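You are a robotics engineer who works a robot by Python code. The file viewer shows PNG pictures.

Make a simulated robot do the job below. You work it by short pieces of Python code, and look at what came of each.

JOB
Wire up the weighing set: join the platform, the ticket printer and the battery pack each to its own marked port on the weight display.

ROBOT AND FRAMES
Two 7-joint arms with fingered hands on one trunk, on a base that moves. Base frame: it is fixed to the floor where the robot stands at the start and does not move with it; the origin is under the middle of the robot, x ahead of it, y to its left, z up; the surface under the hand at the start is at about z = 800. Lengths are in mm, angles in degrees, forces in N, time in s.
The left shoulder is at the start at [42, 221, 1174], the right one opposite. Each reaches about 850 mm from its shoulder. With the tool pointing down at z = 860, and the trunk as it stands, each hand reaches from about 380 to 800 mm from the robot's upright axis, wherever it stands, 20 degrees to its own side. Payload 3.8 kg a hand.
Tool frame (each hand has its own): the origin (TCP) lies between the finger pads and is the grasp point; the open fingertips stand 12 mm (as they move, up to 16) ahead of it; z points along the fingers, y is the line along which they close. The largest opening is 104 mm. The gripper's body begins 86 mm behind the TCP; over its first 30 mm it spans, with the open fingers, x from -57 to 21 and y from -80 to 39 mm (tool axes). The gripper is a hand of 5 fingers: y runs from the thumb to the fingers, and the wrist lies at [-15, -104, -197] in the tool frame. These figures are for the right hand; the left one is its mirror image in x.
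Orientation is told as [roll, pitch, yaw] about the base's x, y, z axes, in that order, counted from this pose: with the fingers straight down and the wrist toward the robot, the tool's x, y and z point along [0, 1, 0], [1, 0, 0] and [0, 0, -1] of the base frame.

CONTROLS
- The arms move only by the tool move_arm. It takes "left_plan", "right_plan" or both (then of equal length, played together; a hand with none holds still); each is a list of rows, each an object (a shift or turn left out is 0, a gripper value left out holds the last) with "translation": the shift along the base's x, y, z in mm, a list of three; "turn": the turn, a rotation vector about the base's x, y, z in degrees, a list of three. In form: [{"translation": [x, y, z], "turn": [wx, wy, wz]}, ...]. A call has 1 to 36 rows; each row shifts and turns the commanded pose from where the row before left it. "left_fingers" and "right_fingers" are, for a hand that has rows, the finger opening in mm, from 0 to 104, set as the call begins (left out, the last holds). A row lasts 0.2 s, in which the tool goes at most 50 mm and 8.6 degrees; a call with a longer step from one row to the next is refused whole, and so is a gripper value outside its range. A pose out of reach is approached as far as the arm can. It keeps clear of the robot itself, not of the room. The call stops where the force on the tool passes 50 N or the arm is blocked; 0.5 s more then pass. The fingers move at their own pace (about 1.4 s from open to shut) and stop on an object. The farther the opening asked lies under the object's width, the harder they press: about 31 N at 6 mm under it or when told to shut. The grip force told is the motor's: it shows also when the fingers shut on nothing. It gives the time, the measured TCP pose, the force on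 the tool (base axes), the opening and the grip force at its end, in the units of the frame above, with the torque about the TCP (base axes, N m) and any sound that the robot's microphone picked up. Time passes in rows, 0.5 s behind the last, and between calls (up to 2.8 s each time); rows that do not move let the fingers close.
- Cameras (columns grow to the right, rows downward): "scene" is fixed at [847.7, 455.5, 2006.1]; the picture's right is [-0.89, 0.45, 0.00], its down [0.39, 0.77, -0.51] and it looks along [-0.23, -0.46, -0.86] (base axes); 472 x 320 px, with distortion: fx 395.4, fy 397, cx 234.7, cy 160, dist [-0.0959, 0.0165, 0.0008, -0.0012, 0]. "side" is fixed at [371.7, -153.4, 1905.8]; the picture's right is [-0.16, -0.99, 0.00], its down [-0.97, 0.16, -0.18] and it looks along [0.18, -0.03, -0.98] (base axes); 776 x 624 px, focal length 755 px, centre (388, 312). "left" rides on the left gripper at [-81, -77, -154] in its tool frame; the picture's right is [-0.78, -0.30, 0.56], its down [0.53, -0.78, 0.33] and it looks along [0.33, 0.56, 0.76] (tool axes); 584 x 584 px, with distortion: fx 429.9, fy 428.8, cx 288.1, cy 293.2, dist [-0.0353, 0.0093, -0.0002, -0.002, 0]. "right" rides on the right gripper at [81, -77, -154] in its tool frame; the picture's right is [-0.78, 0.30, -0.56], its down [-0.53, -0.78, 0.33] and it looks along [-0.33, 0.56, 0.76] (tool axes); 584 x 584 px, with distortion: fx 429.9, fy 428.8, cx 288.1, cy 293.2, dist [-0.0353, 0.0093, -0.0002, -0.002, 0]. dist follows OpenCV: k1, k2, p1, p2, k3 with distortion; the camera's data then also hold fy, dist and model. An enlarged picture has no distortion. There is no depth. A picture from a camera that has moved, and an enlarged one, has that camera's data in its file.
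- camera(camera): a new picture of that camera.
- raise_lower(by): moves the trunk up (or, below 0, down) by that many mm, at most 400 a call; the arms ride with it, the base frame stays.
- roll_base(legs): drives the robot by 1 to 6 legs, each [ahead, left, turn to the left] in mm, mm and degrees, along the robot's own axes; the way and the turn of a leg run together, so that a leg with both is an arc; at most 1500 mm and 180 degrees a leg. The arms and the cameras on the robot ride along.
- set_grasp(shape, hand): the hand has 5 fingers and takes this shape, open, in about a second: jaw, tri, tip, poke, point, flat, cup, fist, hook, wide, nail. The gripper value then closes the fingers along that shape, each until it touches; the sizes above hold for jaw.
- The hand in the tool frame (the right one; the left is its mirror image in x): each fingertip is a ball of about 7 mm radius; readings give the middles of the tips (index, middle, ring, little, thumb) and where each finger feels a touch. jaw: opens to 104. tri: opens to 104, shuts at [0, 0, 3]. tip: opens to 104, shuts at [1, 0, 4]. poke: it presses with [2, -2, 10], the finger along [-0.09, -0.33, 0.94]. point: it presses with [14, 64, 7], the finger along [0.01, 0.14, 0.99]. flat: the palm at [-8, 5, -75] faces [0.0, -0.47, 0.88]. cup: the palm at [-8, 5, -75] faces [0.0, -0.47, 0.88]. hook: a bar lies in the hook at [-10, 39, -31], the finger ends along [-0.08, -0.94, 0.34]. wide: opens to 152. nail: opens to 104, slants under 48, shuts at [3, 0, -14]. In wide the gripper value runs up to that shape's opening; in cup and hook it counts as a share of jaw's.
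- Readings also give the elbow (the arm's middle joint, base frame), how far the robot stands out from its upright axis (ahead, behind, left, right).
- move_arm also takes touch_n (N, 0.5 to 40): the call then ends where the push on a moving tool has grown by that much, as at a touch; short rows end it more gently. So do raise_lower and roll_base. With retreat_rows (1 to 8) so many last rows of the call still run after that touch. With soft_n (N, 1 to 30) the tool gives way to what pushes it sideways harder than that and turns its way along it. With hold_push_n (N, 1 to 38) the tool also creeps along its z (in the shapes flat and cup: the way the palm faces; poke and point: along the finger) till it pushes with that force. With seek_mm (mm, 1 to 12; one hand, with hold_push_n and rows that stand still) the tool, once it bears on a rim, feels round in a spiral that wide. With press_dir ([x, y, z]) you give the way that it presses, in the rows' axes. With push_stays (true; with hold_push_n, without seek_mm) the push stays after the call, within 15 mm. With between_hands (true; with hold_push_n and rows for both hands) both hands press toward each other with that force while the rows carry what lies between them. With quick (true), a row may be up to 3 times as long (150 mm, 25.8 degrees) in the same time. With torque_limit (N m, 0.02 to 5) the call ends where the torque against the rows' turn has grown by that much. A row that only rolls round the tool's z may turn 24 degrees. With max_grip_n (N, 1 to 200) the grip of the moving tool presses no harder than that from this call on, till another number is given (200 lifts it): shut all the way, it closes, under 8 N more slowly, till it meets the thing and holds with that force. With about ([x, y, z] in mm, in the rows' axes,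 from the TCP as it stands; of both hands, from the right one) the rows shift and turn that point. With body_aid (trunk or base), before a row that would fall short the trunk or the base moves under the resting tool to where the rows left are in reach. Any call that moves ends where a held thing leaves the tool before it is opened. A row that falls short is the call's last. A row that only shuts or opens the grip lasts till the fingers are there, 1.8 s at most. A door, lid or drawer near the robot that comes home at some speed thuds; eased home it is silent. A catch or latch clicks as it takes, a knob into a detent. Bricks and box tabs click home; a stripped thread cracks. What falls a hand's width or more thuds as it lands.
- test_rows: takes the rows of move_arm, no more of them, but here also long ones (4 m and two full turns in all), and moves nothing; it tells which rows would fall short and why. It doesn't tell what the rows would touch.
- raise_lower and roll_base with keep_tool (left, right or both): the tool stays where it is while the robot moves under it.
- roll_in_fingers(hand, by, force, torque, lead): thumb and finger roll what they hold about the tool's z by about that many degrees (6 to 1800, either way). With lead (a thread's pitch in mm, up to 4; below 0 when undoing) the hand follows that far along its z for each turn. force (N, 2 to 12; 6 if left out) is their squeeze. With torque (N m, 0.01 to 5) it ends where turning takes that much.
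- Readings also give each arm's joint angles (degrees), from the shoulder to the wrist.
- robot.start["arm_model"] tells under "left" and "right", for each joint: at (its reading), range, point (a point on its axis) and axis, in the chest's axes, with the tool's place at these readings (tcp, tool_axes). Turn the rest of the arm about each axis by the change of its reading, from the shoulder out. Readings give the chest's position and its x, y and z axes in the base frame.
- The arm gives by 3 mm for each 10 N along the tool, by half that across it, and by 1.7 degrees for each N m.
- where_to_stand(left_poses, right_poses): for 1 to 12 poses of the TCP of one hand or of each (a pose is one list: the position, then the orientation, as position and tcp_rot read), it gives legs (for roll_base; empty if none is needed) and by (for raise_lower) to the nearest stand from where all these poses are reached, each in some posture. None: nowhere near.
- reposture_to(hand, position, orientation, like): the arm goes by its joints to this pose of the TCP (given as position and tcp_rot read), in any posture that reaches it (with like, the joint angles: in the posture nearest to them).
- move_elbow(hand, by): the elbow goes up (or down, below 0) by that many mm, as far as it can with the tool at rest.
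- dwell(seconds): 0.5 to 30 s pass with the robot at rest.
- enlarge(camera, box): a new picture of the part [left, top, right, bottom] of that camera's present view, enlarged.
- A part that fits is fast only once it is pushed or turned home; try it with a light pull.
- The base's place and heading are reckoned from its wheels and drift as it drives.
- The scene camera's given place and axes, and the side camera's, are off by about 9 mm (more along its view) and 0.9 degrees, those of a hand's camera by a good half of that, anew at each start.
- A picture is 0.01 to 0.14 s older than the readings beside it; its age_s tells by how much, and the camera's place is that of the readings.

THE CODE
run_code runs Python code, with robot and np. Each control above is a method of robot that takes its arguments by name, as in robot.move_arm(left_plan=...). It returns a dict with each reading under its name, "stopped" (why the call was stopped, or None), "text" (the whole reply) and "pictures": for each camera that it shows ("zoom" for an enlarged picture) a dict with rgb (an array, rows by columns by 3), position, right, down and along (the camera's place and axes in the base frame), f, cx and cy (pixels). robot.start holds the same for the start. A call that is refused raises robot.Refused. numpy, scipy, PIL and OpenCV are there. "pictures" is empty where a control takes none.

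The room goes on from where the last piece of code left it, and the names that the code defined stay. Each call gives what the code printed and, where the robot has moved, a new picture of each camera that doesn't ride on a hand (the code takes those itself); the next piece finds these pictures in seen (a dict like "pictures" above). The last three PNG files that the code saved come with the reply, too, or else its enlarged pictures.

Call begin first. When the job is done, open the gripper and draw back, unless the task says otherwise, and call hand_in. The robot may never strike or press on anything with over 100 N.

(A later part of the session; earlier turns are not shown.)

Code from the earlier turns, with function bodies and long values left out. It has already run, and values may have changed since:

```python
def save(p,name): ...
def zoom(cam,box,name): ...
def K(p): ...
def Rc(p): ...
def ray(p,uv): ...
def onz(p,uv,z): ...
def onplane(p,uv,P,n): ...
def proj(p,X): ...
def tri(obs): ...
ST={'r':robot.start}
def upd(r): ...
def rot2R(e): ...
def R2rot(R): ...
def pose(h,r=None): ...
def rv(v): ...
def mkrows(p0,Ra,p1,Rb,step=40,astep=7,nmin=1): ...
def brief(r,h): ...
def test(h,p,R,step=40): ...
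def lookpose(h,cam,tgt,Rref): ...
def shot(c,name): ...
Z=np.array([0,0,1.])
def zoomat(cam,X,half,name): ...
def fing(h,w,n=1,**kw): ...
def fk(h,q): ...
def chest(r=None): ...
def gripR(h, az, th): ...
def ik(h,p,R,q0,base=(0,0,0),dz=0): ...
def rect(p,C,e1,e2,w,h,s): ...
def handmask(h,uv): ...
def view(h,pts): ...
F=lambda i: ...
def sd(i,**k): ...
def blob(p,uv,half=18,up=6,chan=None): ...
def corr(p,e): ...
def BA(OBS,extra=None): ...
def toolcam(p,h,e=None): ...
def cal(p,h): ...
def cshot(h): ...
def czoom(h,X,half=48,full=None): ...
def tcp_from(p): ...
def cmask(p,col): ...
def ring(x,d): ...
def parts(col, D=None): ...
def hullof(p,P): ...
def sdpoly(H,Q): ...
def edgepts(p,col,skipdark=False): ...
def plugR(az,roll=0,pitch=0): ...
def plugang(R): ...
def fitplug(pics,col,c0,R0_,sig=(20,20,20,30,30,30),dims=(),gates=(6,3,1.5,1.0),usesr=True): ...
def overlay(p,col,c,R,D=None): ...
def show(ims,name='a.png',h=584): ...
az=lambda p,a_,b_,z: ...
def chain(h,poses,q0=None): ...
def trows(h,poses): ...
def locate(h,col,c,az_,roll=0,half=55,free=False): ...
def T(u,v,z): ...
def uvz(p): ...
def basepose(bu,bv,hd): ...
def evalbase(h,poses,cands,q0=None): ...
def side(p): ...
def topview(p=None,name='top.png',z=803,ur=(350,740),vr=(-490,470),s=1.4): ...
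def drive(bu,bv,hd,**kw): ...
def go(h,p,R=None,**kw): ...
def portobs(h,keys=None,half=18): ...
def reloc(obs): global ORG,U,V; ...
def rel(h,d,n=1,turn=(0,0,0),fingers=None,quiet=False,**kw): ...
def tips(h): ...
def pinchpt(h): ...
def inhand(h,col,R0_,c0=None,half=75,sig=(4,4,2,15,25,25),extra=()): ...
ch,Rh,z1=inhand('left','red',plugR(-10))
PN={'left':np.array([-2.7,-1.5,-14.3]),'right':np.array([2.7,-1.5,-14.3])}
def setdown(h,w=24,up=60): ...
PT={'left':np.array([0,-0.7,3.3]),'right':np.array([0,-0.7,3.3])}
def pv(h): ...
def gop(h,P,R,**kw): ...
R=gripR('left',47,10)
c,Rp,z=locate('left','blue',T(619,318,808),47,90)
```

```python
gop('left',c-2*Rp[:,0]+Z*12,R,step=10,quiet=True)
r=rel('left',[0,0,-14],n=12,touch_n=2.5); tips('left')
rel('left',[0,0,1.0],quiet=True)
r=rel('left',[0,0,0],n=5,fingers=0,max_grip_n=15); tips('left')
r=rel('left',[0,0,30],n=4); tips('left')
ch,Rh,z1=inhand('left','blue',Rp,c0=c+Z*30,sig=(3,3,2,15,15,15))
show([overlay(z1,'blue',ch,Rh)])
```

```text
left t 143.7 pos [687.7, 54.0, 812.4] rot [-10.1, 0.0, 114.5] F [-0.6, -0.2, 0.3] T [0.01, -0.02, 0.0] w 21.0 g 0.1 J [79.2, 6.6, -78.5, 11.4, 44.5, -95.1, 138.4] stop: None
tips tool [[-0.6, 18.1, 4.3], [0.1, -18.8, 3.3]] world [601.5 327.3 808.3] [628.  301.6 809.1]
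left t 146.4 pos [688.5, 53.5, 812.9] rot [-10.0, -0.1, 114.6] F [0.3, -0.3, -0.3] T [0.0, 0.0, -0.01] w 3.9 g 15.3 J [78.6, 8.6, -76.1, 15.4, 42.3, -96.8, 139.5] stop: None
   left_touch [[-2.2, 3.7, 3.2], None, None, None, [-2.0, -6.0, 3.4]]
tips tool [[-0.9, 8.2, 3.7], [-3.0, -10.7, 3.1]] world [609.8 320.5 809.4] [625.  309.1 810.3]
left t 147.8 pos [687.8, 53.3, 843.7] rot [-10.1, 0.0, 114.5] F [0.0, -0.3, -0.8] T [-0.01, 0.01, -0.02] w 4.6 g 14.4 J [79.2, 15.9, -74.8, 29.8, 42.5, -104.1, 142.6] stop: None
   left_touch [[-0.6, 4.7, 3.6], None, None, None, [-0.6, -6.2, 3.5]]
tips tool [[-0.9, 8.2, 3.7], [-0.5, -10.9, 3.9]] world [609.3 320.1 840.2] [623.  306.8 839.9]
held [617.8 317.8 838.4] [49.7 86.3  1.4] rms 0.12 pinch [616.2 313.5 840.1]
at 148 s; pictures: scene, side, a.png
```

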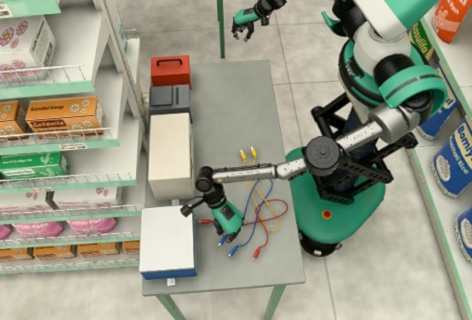

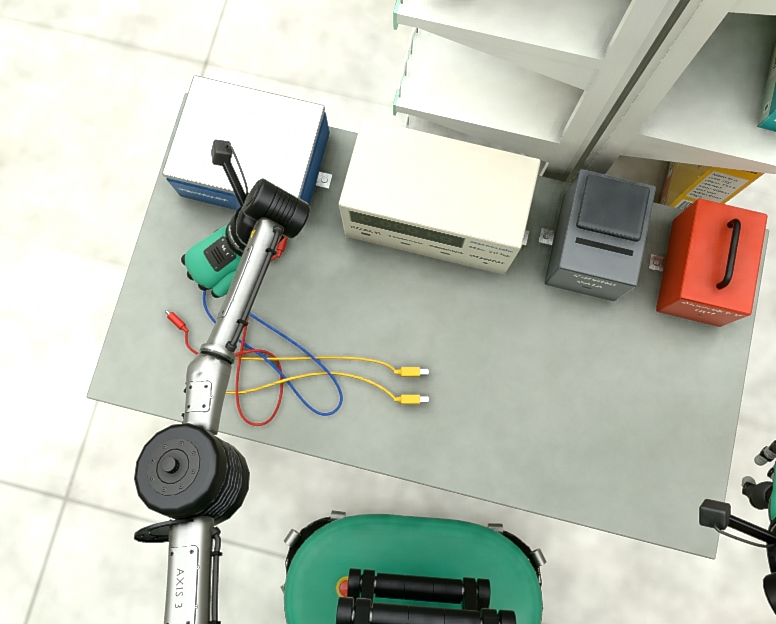

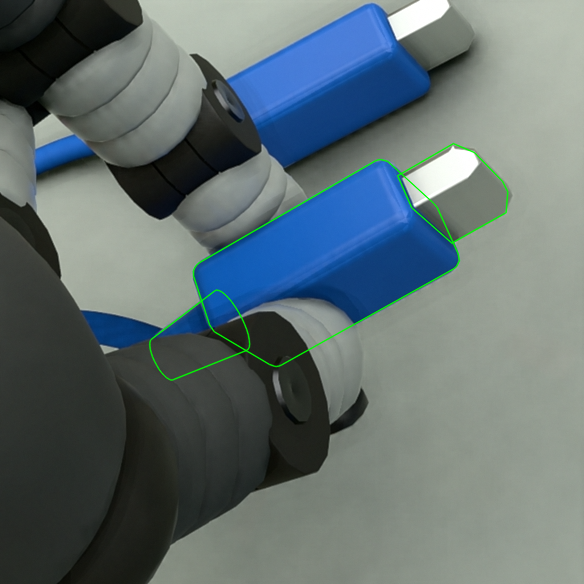

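```python
for P,a_ in [((560,240,900),25),((510,100,930),-25),((460,-30,900),-70),((425,-140,850),-90)]:
    r=gop('left',T(*P),gripR('left',a_,10),step=25)
    if r['stopped']: break
topview(ur=(330,720),vr=(-250,470),s=1.9)
ch,Rh,z1=inhand('left','blue',plugR(-90,90),sig=(4,4,2,15,15,15)); show([overlay(z1,'blue',ch,Rh),cshot('left')['rgb']])
```

```text
left t 149.5 pos [609.8, 8.5, 903.4] rot [-10.1, -0.5, 92.1] F [-0.4, -0.4, -0.7] T [0.01, -0.01, -0.03] w 4.7 g 15.1 J [81.2, 38.1, -82.4, 84.6, 51.0, -115.1, 148.8] stop: None
   left_touch [[-0.8, 4.4, 3.3], None, None, None, [-0.4, -5.6, 2.5]]
left t 151.6 pos [509.6, -104.5, 931.9] rot [-9.7, 0.1, 42.5] F [0.0, 0.0, 0.7] T [-0.01, -0.01, -0.02] w 4.7 g 14.9 J [84.3, 43.2, -86.1, 119.3, 45.5, -107.5, 128.8] stop: None
   left_touch [[-0.5, 3.9, 4.3], None, None, None, [0.3, -6.2, 2.9]]
left t 153.6 pos [412.3, -203.6, 905.1] rot [-10.1, 0.2, -2.5] F [-0.8, 0.2, 0.0] T [-0.02, 0.01, -0.01] w 4.7 g 15.0 J [83.9, 40.4, -94.1, 131.6, 36.7, -87.3, 107.6] stop: None
   left_touch [[-0.9, 4.1, 3.7], None, None, None, [0.9, -5.5, 3.7]]
left t 155.4 pos [342.3, -291.1, 852.7] rot [-10.3, 0.1, -22.8] F [-0.2, -0.6, -0.9] T [0.02, -0.02, -0.01] w 5.2 g 15.2 J [79.4, 24.9, -101.4, 124.6, 28.5, -78.6, 102.0] stop: None
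   left_touch [[-0.6, 3.9, 3.5], None, None, None, [0.0, -6.1, 2.8]]
held [ 406.9 -158.2  888. ] [-94.6 111.1 -22.1] rms 0.48 pinch [ 426.3 -138.5  850.5]
at 155 s; pictures: scene, side, top.png, a.png
```

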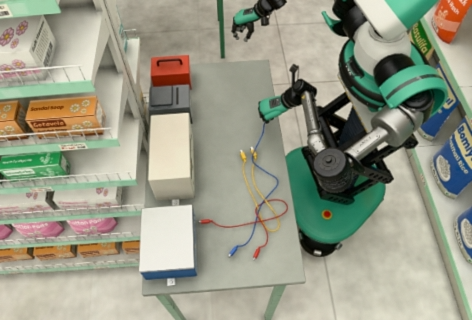

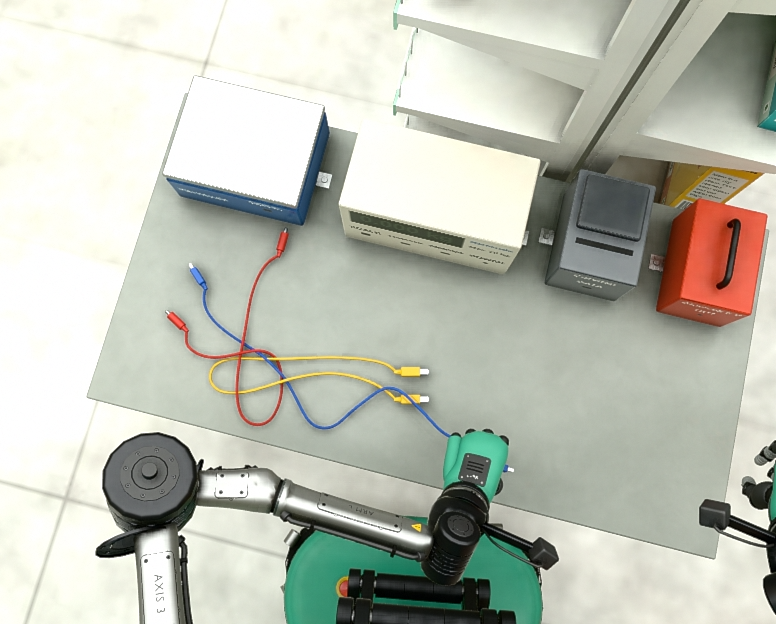

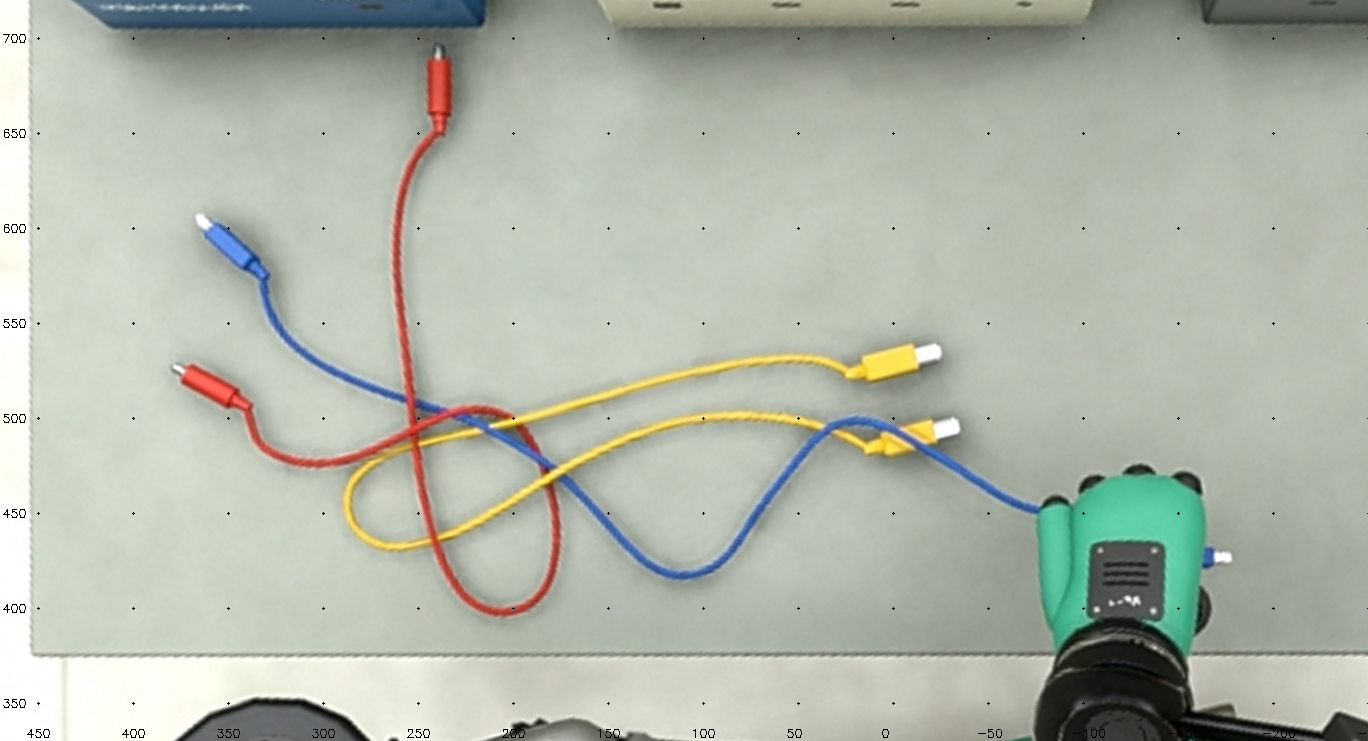

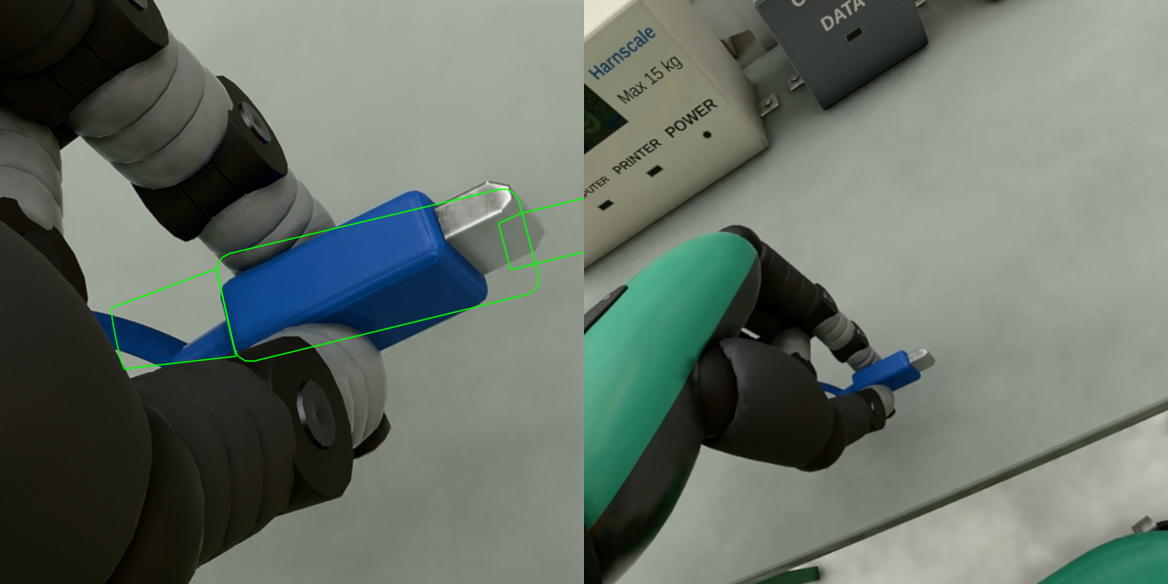

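```python
for P,a_ in [((410,-150,900),-75),((390,-190,880),-65),((410,-200,830),-65)]:
    r=gop('left',T(*P),gripR('left',a_,10),step=20)
    if r['stopped']: break
topview(ur=(330,720),vr=(-280,470),s=1.8)
```

```text
left t 156.4 pos [320.9, -295.4, 904.3] rot [-9.8, -0.2, -7.3] F [0.1, 0.3, -1.4] T [0.0, 0.01, 0.01] w 5.2 g 15.0 J [80.3, 16.1, -94.6, 126.7, 34.5, -100.1, 115.6] stop: None
   left_touch [[-0.2, 3.2, 4.6], None, None, None, [0.1, -6.1, 2.8]]
left t 157.4 pos [287.3, -324.4, 882.0] rot [-9.7, 0.0, 2.0] F [-0.3, -0.1, 0.0] T [0.01, -0.01, -0.01] w 5.2 g 14.8 J [74.8, 3.8, -96.6, 118.7, 31.8, -109.7, 126.3] stop: None
   left_touch [[-1.1, 4.2, 4.6], None, None, None, [-0.1, -5.7, 3.6]]
left t 158.5 pos [302.5, -343.1, 833.4] rot [-10.0, 0.2, 2.5] F [0.7, -0.4, 0.3] T [0.01, 0.01, -0.01] w 5.2 g 14.9 J [72.4, 2.5, -101.0, 110.1, 27.9, -101.9, 126.2] stop: None
   left_touch [[-1.0, 3.9, 4.2], None, None, None, [0.8, -5.5, 2.2]]
at 158 s; pictures: scene, side, top.png
```

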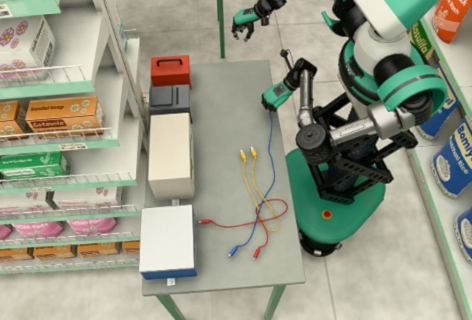

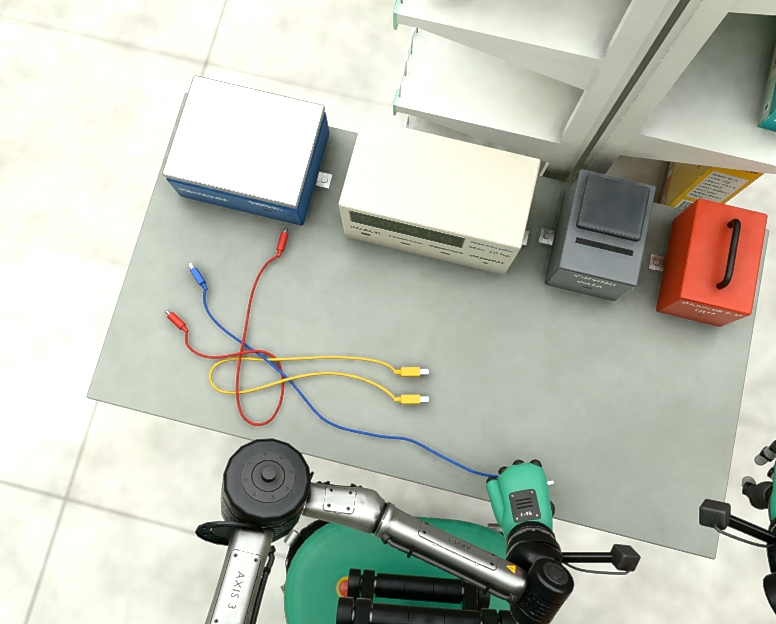

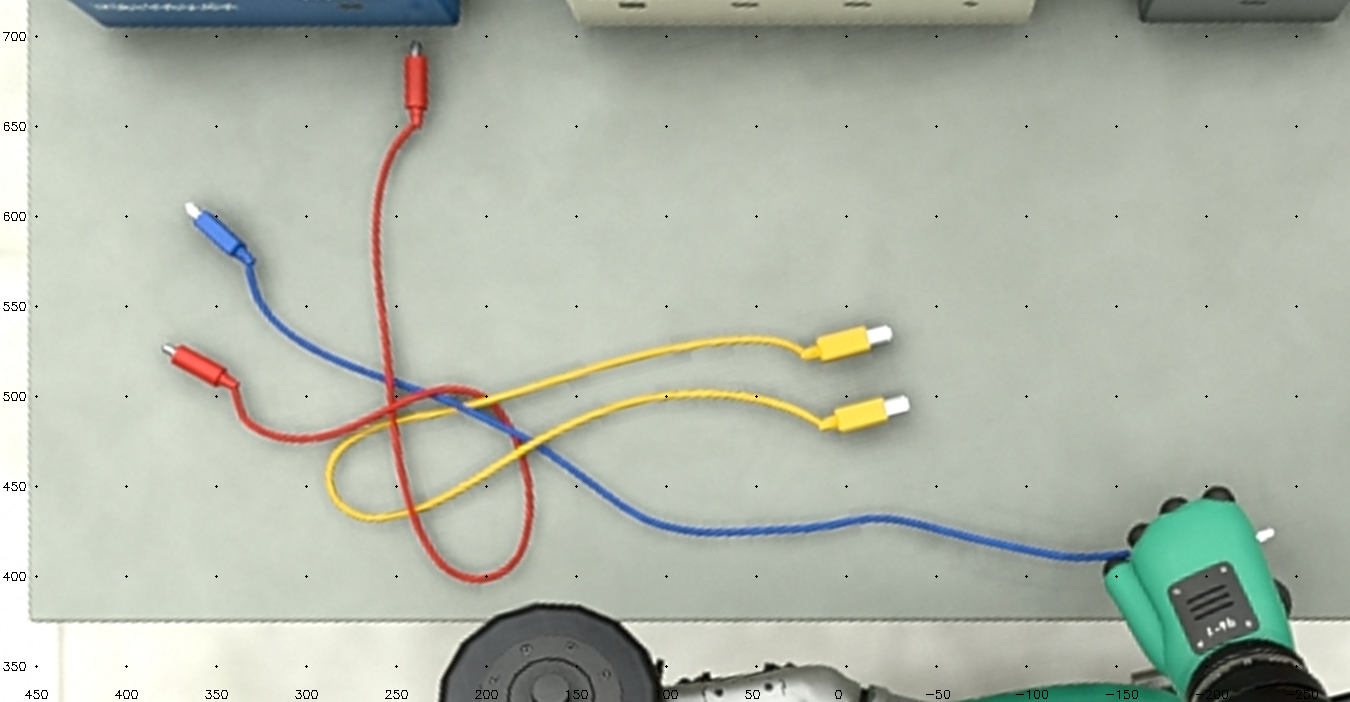

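```python
gop('left',T(440,-195,835),gripR('left',-60,10),step=20)
p=cshot('left'); z=robot.enlarge(camera='left',box=[310,330,370,390])['pictures']['zoom']
s_=side(robot.camera(camera='side')['pictures']['side']); uv=proj(s_,T(450,-215,838))
z2=robot.enlarge(camera='side',box=[int(uv[0]-25),int(uv[1]-20),int(uv[0]+25),int(uv[1]+20)])['pictures']['zoom']
show([z['rgb'],z2['rgb']])
```

```text
left t 159.3 pos [333.6, -347.7, 836.0] rot [-10.2, -0.2, 7.5] F [0.3, -0.2, -0.1] T [0.02, 0.01, -0.03] w 5.2 g 15.2 J [73.4, 1.9, -98.9, 105.5, 29.7, -102.0, 126.8] stop: None
   left_touch [[-1.2, 3.7, 4.5], None, None, None, [0.4, -6.1, 2.8]]
at 159 s; pictures: scene, side, a.png
```

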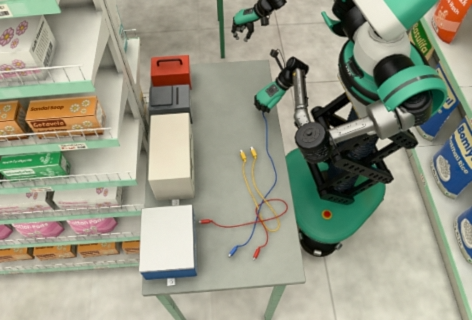

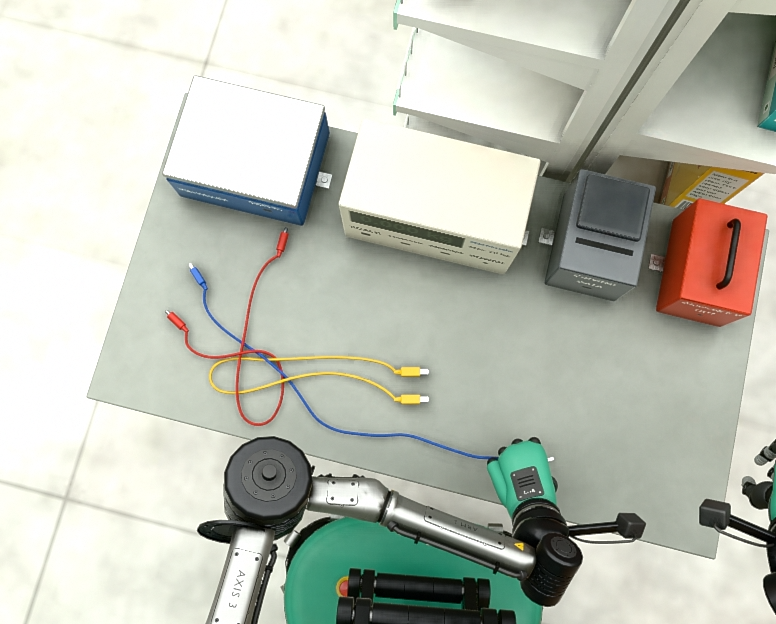

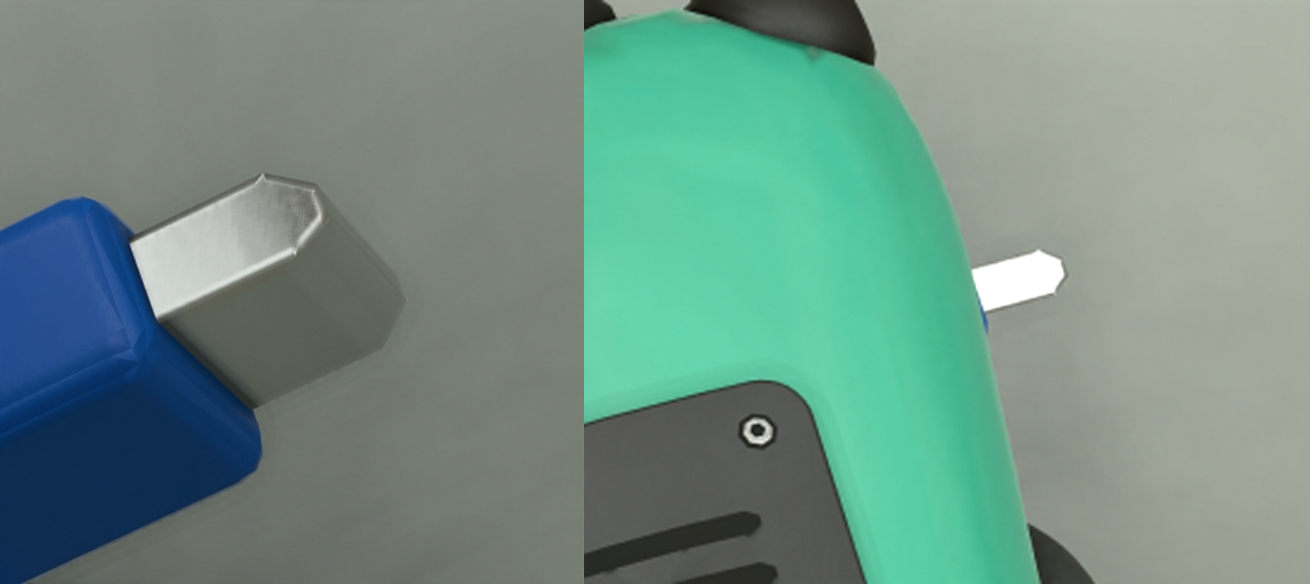

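```python
setdown('left',w=22,up=25)
z=czoom('left',T(440,-195,808),70)
rel('left',[0,0,70],n=2,quiet=True)
gop('left',T(500,150,930),gripR('left',-20,10),quiet=True)
upd(robot.set_grasp(shape='nail',hand='left')); fing('left',24)
R=gripR('left',58,15)
trows('left',[(T(510,350,850)-R@PN['left'],R),(T(515,358,808)-R@PN['left'],R)])
topview(ur=(330,720),vr=(-280,470),s=1.8); show([z['rgb']])
```

```text
down at [ 438.7 -194.6  810. ] True
every row is in reach
left fingertips at the last pose, as now bent (base frame): [[601.0, 150.0, 809.0], [598.0, 120.0, 839.0], [586.0, 108.0, 842.0], [576.0, 99.0, 845.0], [623.0, 119.0, 810.0]]
at 172 s; pictures: scene, side, top.png, a.png
```

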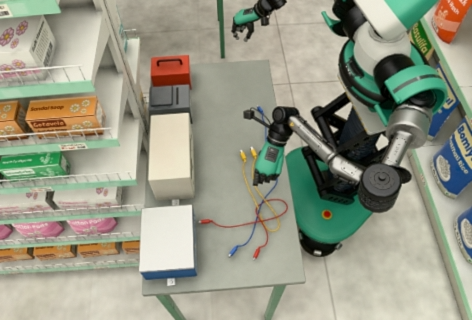

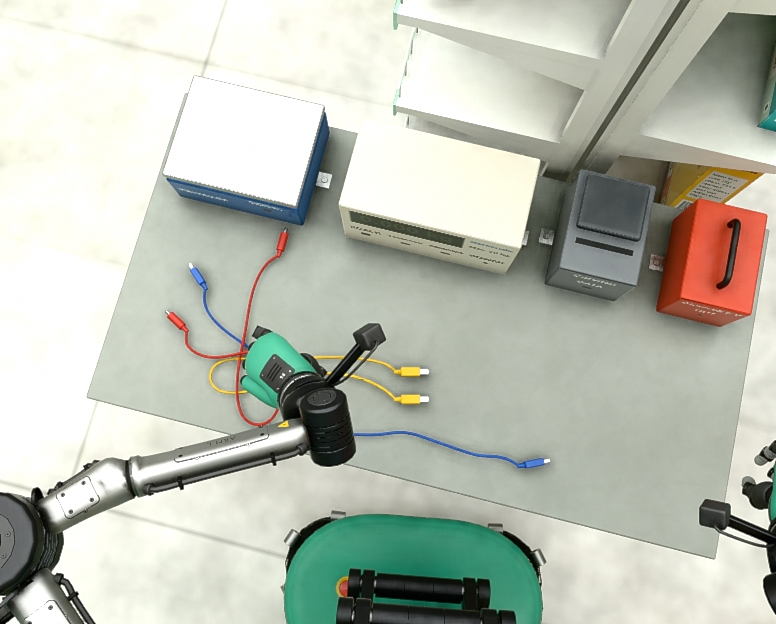

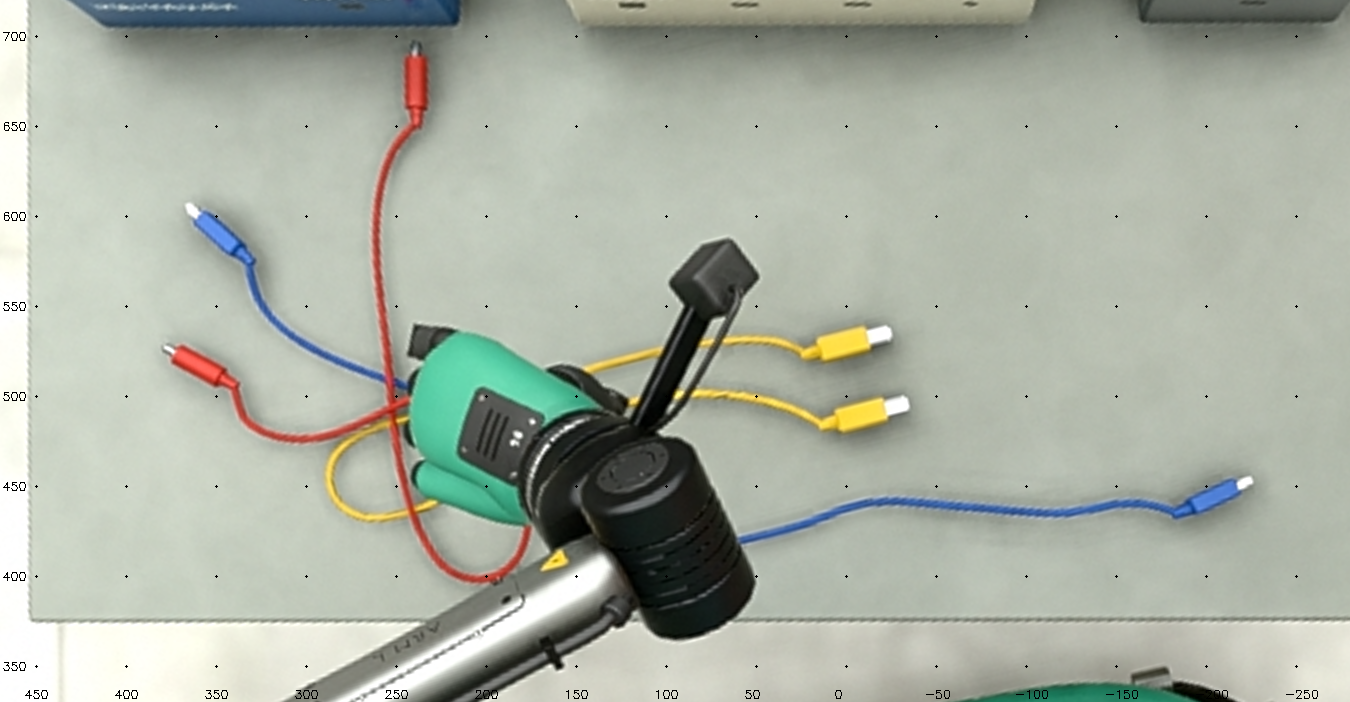

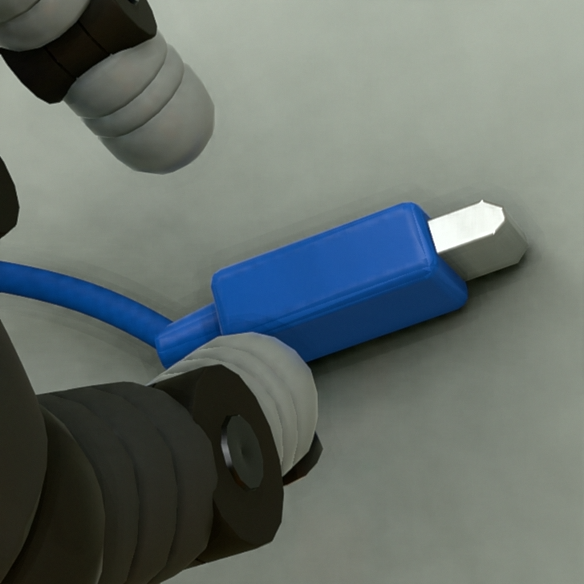

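```python
def holding(h): 
    t=ST['r'].get(h+'_touch'); return t is not None and t[0] is not None and t[4] is not None and ST['r'][h+'_grip_width']>1.5
def hover(h,col,u,v,az_,roll,tilt,shape,w,flip=False,hz=80):
    if ST['r'][h+'_shape']!=shape: upd(robot.set_grasp(shape=shape,hand=h))
    R=gripR(h,az_+(180 if flip else 0),tilt); d=plugR(az_)[:,0]; c=T(u,v,806); s=-1 if flip else 1
    gop(h,c-10*d*s+hz*Z,R,fing=w,quiet=True)
    gop(h,c-10*d*s+24*Z,R,step=15,quiet=True); upd(robot.dwell(seconds=0.5))
    c,Rp,z=locate(h,col,c,az_,roll,half=65); return c,Rp,z
def grab(h,c,Rp,tilt,back=2,force=10,flip=False,side=0,lift=24,daz=0):
    R=gripR(h,plugang(Rp)[0]+(180 if flip else 0)+daz,tilt); P=c-back*Rp[:,0]+side*np.cross(Z,Rp[:,0])
    gop(h,np.r_[P[:2],824],R,step=10,quiet=True)
    gop(h,np.r_[P[:2],815],R,step=5,quiet=True)
    r=rel(h,[0,0,-13],n=13,touch_n=3,quiet=True); print('touch',r['stopped'] is not None,r.get(h+'_touch')); tips(h)
    if ST['r'][h+'_shape']=='nail':
        rel(h,[0,0,0],n=6,fingers=0,max_grip_n=6,hold_push_n=2,press_dir=[0,0,-1],quiet=True)
        rel(h,[0,0,0],n=2,fingers=0,max_grip_n=force,quiet=True)
    else:
        rel(h,[0,0,0.8],quiet=True); rel(h,[0,0,0],n=5,fingers=0,max_grip_n=force,quiet=True)
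    tips(h)
    if lift: r=rel(h,[0,0,lift],n=4); tips(h)
    print('holding',holding(h)); return holding(h)
c,Rp,z=hover('left','red',517,360,58,0,15,'nail',24)
ok=grab('left',c,Rp,15)
z1=czoom('left',pinchpt('left'),75)
if ok:
    for P,a_ in [((580,300,860),30),((630,200,860),0),((630,120,830),-25)]:
        r=gop('left',T(*P),gripR('left',a_,15),step=25,quiet=True)
        if r['stopped']: break
    else: setdown('left',up=70)
show([overlay(z,'red',c,Rp),z1['rgb']])
```

```text
plug [518.1 357.9 806.1] [61.5 -0.  -0. ] rms 0.15
touch True [None, None, None, None, [2.6, -22.0, -8.3]]
tips tool [[-2.1, 19.1, -13.8], [-3.4, -20.0, -15.1]] world [499.  363.  806.6] [533.7 345.  808.2]
tips tool [[-3.5, 10.7, -13.8], [-2.9, -13.2, -15.9]] world [506.7 359.9 806.8] [527.1 347.4 808.6]
left t 185.2 pos [614.5, 131.5, 818.0] rot [-15.1, -0.1, 128.6] F [-0.3, 0.3, -0.2] T [0.01, 0.02, 0.0] w 7.1 g 4.4 J [79.6, 40.4, -92.3, 64.1, 63.0, -106.4, 171.7] stop: None
   left_touch [[-2.8, 5.1, -13.4], None, None, None, [-2.8, -6.7, -14.6]]
tips tool [[-2.7, 10.2, -13.3], [-2.9, -13.2, -15.9]] world [507.2 361.5 831.6] [527.5 349.8 834.1]
holding True
down at [631.4 119.9 807.3] True
at 196 s; pictures: scene, side, a.png
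```

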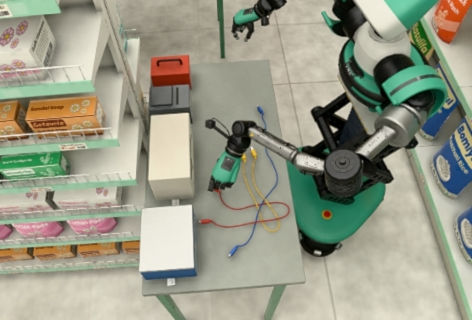

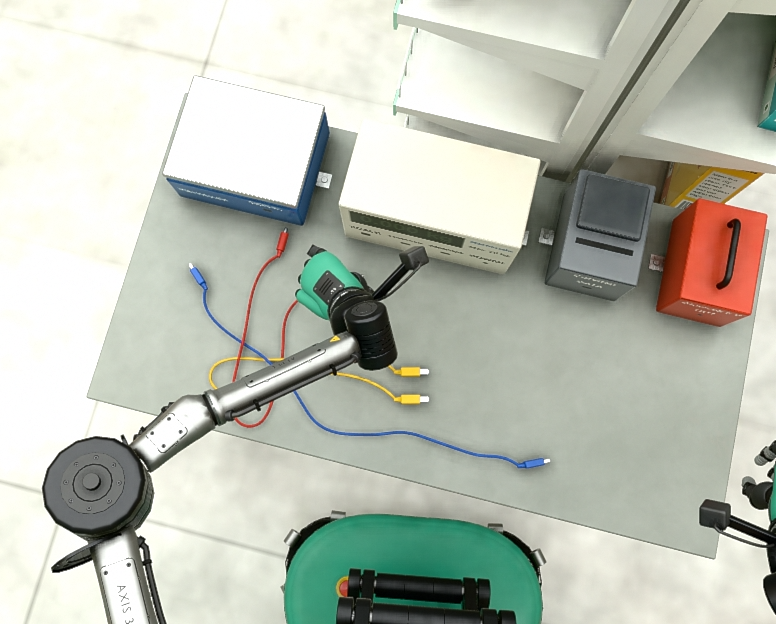

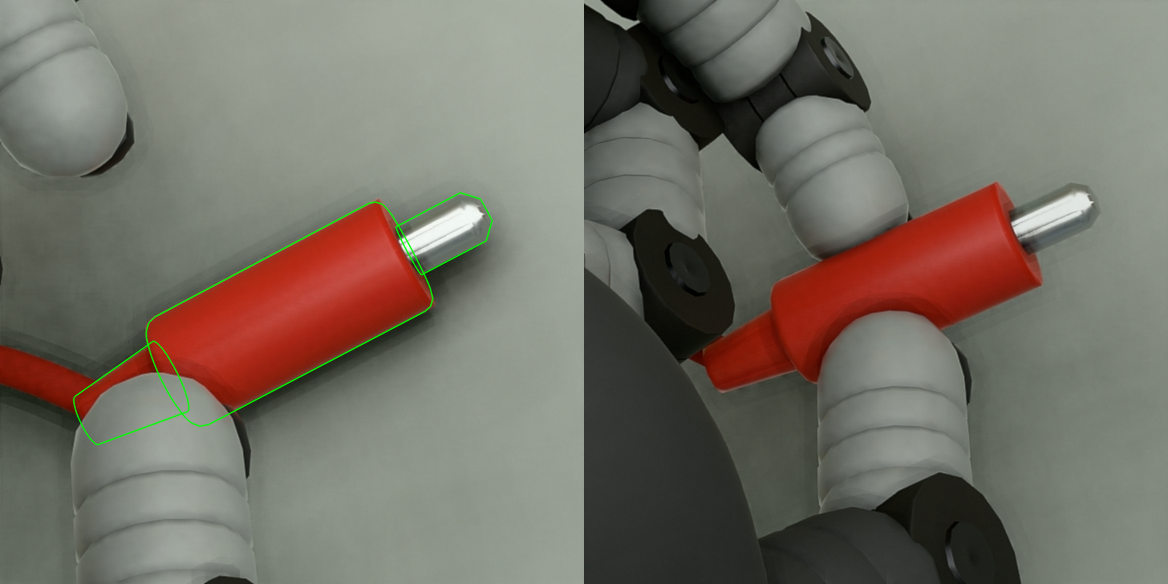

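```python
c,Rp,z=hover('left','red',672,238,0,0,25,'nail',24)
ok=grab('left',c,Rp,25)
z1=czoom('left',pinchpt('left'),75)
if ok:
    for P,a_ in [((600,235,900),0),((490,160,960),-30),((420,30,920),-70),((415,-110,860),-85)]:
        r=gop('left',T(*P),gripR('left',a_,20),step=25,quiet=True)
        if r['stopped']: break
print(holding('left'))
topview(ur=(330,720),vr=(-280,470),s=1.8)
```

```text
plug [672.2 237.5 806.2] [ 0.5 -0.  -0. ] rms 0.19
touch True [[2.3, 22.5, -7.9], None, None, None, None]
tips tool [[-2.1, 18.8, -13.8], [-3.0, -20.6, -15.7]] world [668.8 257.1 806.7] [669.3 217.7 808.8]
tips tool [[-3.7, 9.1, -13.6], [-3.2, -12.0, -16.4]] world [669.4 246.6 806.8] [668.  225.5 809.1]
left t 209.2 pos [710.9, -39.6, 818.6] rot [-25.1, 0.2, 68.2] F [0.2, 0.3, 0.3] T [-0.01, -0.03, -0.02] w 5.8 g 4.5 J [82.1, 31.4, -99.3, 70.4, 38.8, -77.6, 143.9] stop: None
   left_touch [[-3.5, 4.1, -13.0], None, None, None, [-2.6, -7.6, -14.6]]
tips tool [[-4.4, 9.8, -13.3], [-2.0, -12.3, -15.5]] world [669.5 246.3 832.5] [666.7 224.2 833.5]
holding True
!!! fell short by 23.3
True
at 216 s; pictures: scene, side, top.png
```

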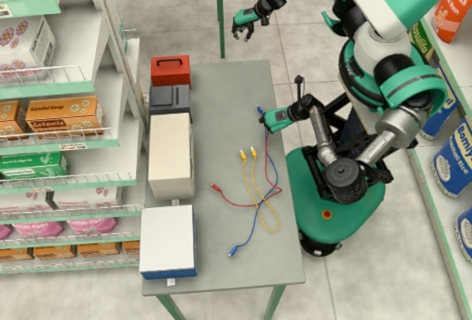

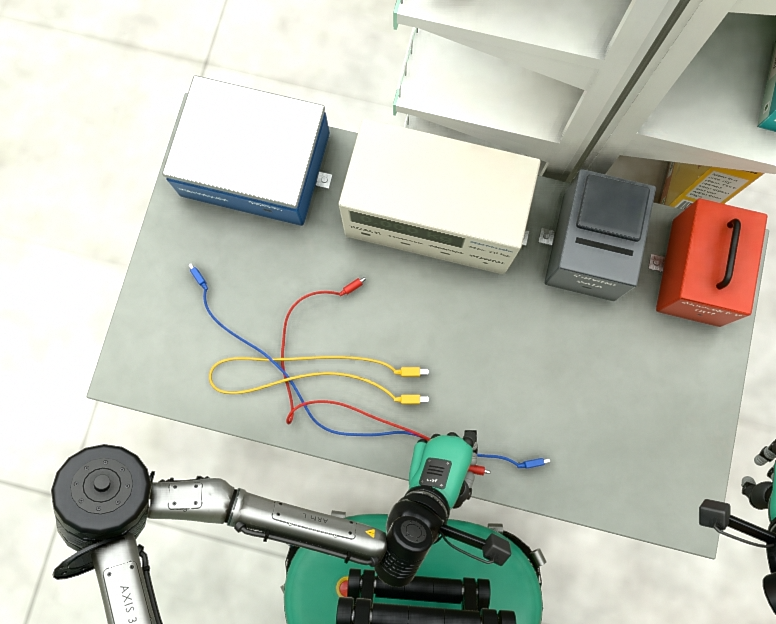

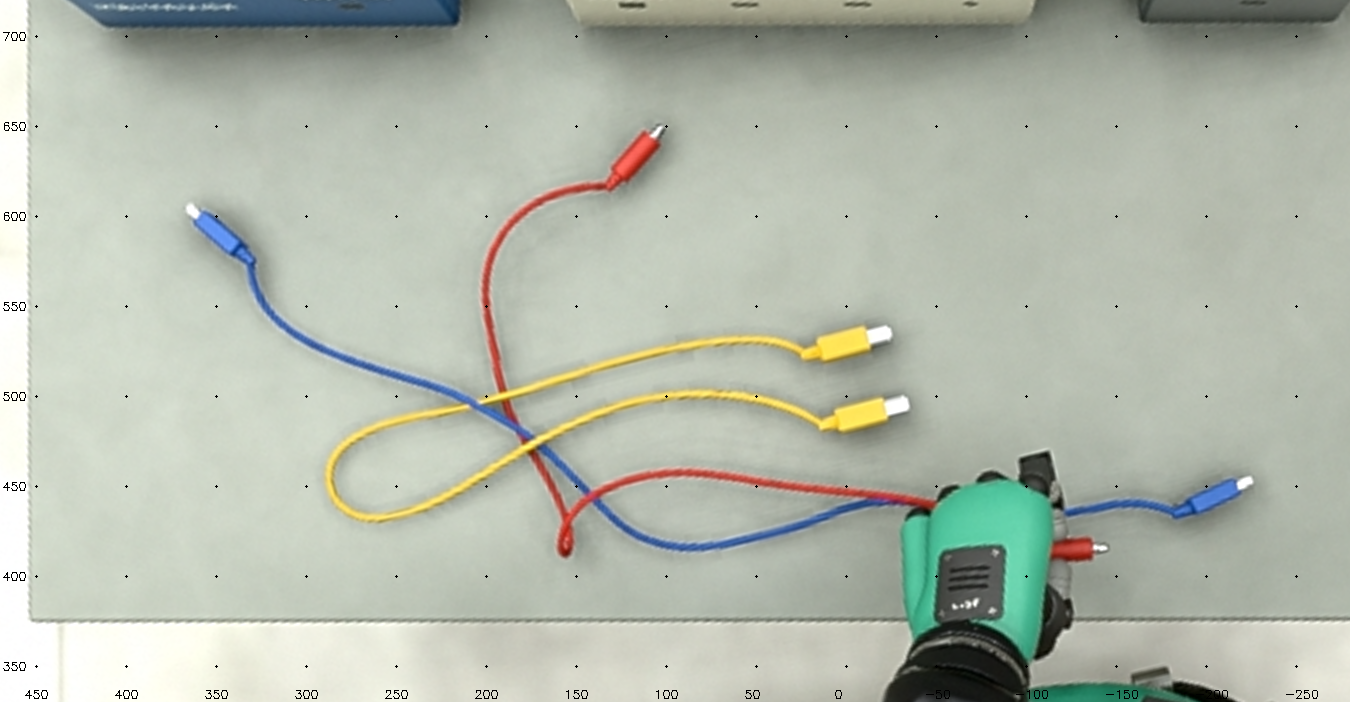

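```python
for P,a_ in [((415,-155,850),-85),((440,-165,825),-70),((495,-150,825),-50)]:
    r=gop('left',T(*P),gripR('left',a_,20),step=15,quiet=True)
    if r['stopped']: break
else: setdown('left',up=90)
topview(ur=(330,720),vr=(-280,470),s=1.8)
```

```text
down at [ 492.7 -150.5  808.1] True
at 226 s; pictures: scene, side, top.png
```

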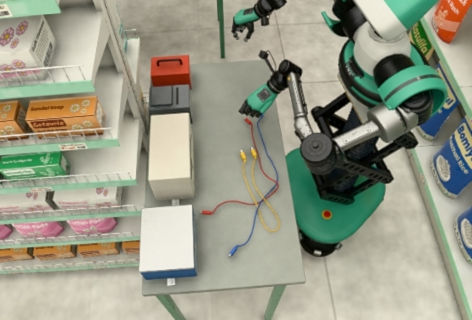

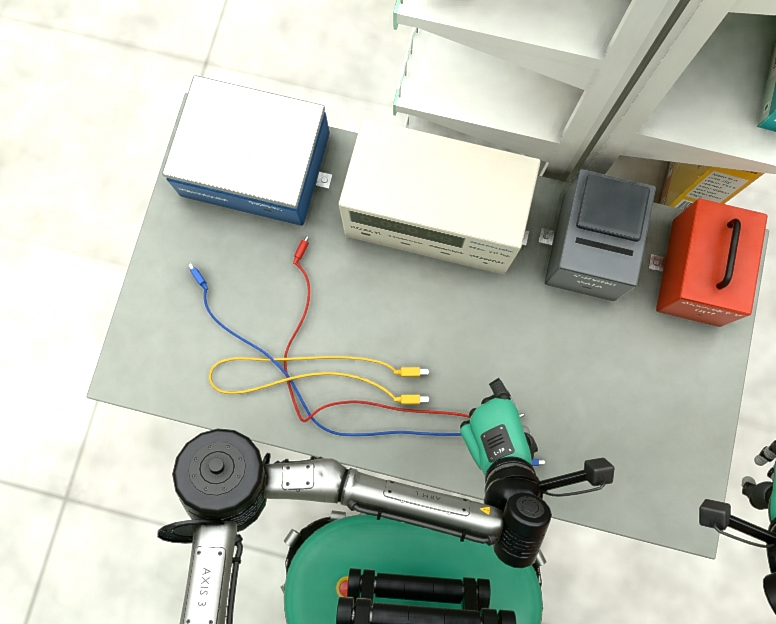

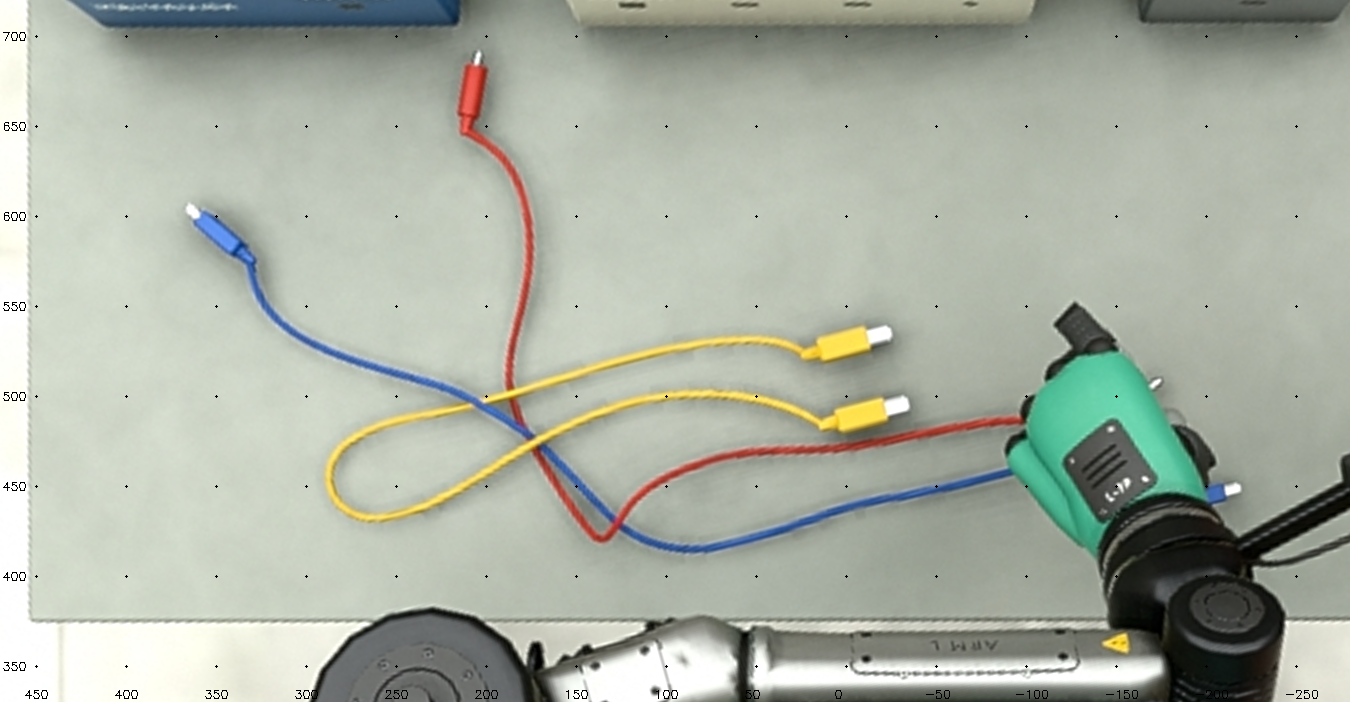

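```python
gop('left',T(500,-40,900),gripR('left',-76,10),quiet=True)
c,Rp,z=hover('left','yellow',489,-10,-76,90,10,'tip',24)
ok=grab('left',c,Rp,10,back=0,force=15)
z1=czoom('left',pinchpt('left'),75)
show([overlay(z,'yellow',c,Rp),z1['rgb']])
```

```text
plug [487.7  -8.7 808.9] [-76.3  90.   -0. ] rms 0.14
touch True None
tips tool [[0.2, 19.1, 4.1], [0.4, -19.4, 3.0]] world [506.3  -3.7 809.3] [468.8 -12.5 810.2]
tips tool [[-2.6, 9.2, 4.7], [0.2, -12.5, 2.9]] world [498.2  -8.8 809.2] [476.4 -10.9 810.3]
left t 238.7 pos [448.2, -195.3, 837.3] rot [-9.8, -0.3, -8.8] F [-0.2, -0.5, -0.1] T [0.01, 0.0, 0.02] w 3.1 g 15.1 J [78.3, 43.3, -98.9, 122.7, 28.2, -72.0, 99.8] stop: None
   left_touch [[-0.9, 5.0, 5.9], None, None, None, [-1.1, -7.9, 2.8]]
tips tool [[-2.6, 9.2, 4.7], [1.0, -13.0, 3.2]] world [498.4  -9.3 833.2] [475.9 -10.9 833.9]
holding True
at 239 s; pictures: scene, side, a.png
```

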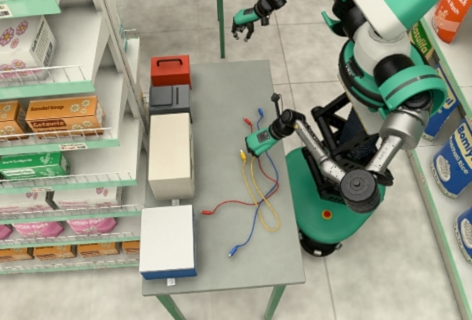

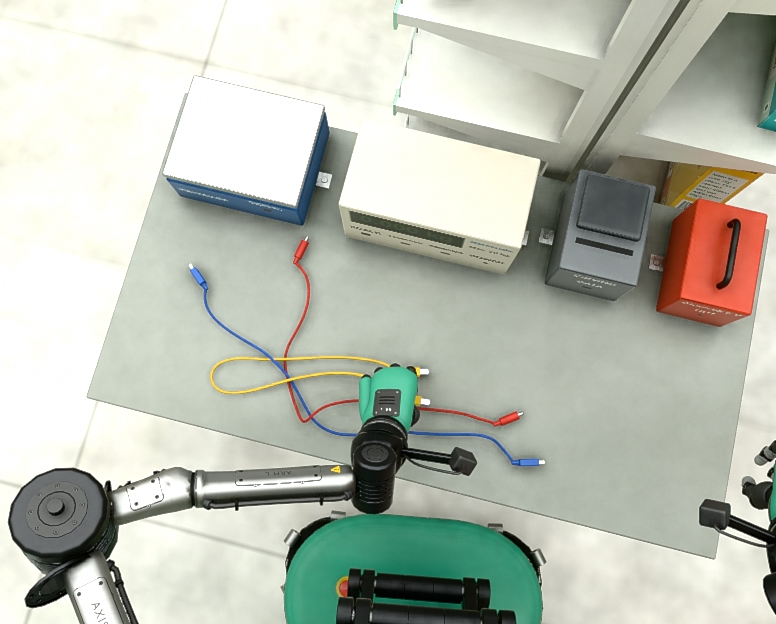

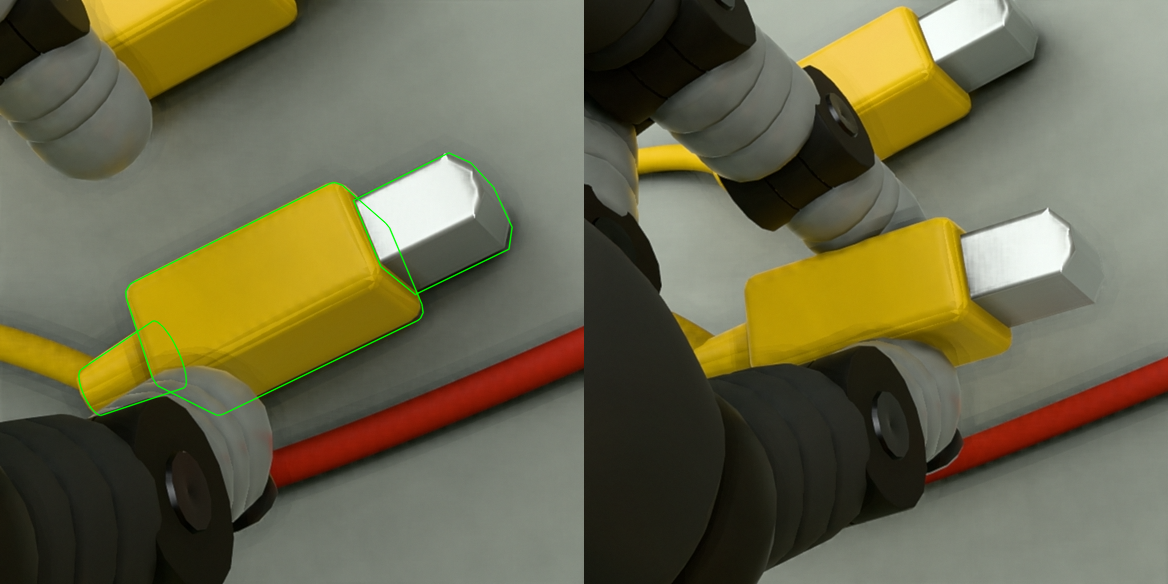

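```python
for P,a_ in [((475,30,880),-80),((445,140,920),-90),((435,230,890),-100),((430,255,850),-100)]:
    r=gop('left',T(*P),gripR('left',a_,10),step=20,quiet=True)
    if r['stopped']: break
print(holding('left'))
topview(ur=(300,720),vr=(-280,500),s=1.7)
show([cshot('left')['rgb'],robot.enlarge(camera='scene',box=[170,160,330,300])['pictures']['zoom']['rgb']])
```

```text
True
at 245 s; pictures: scene, side, top.png, a.png
```

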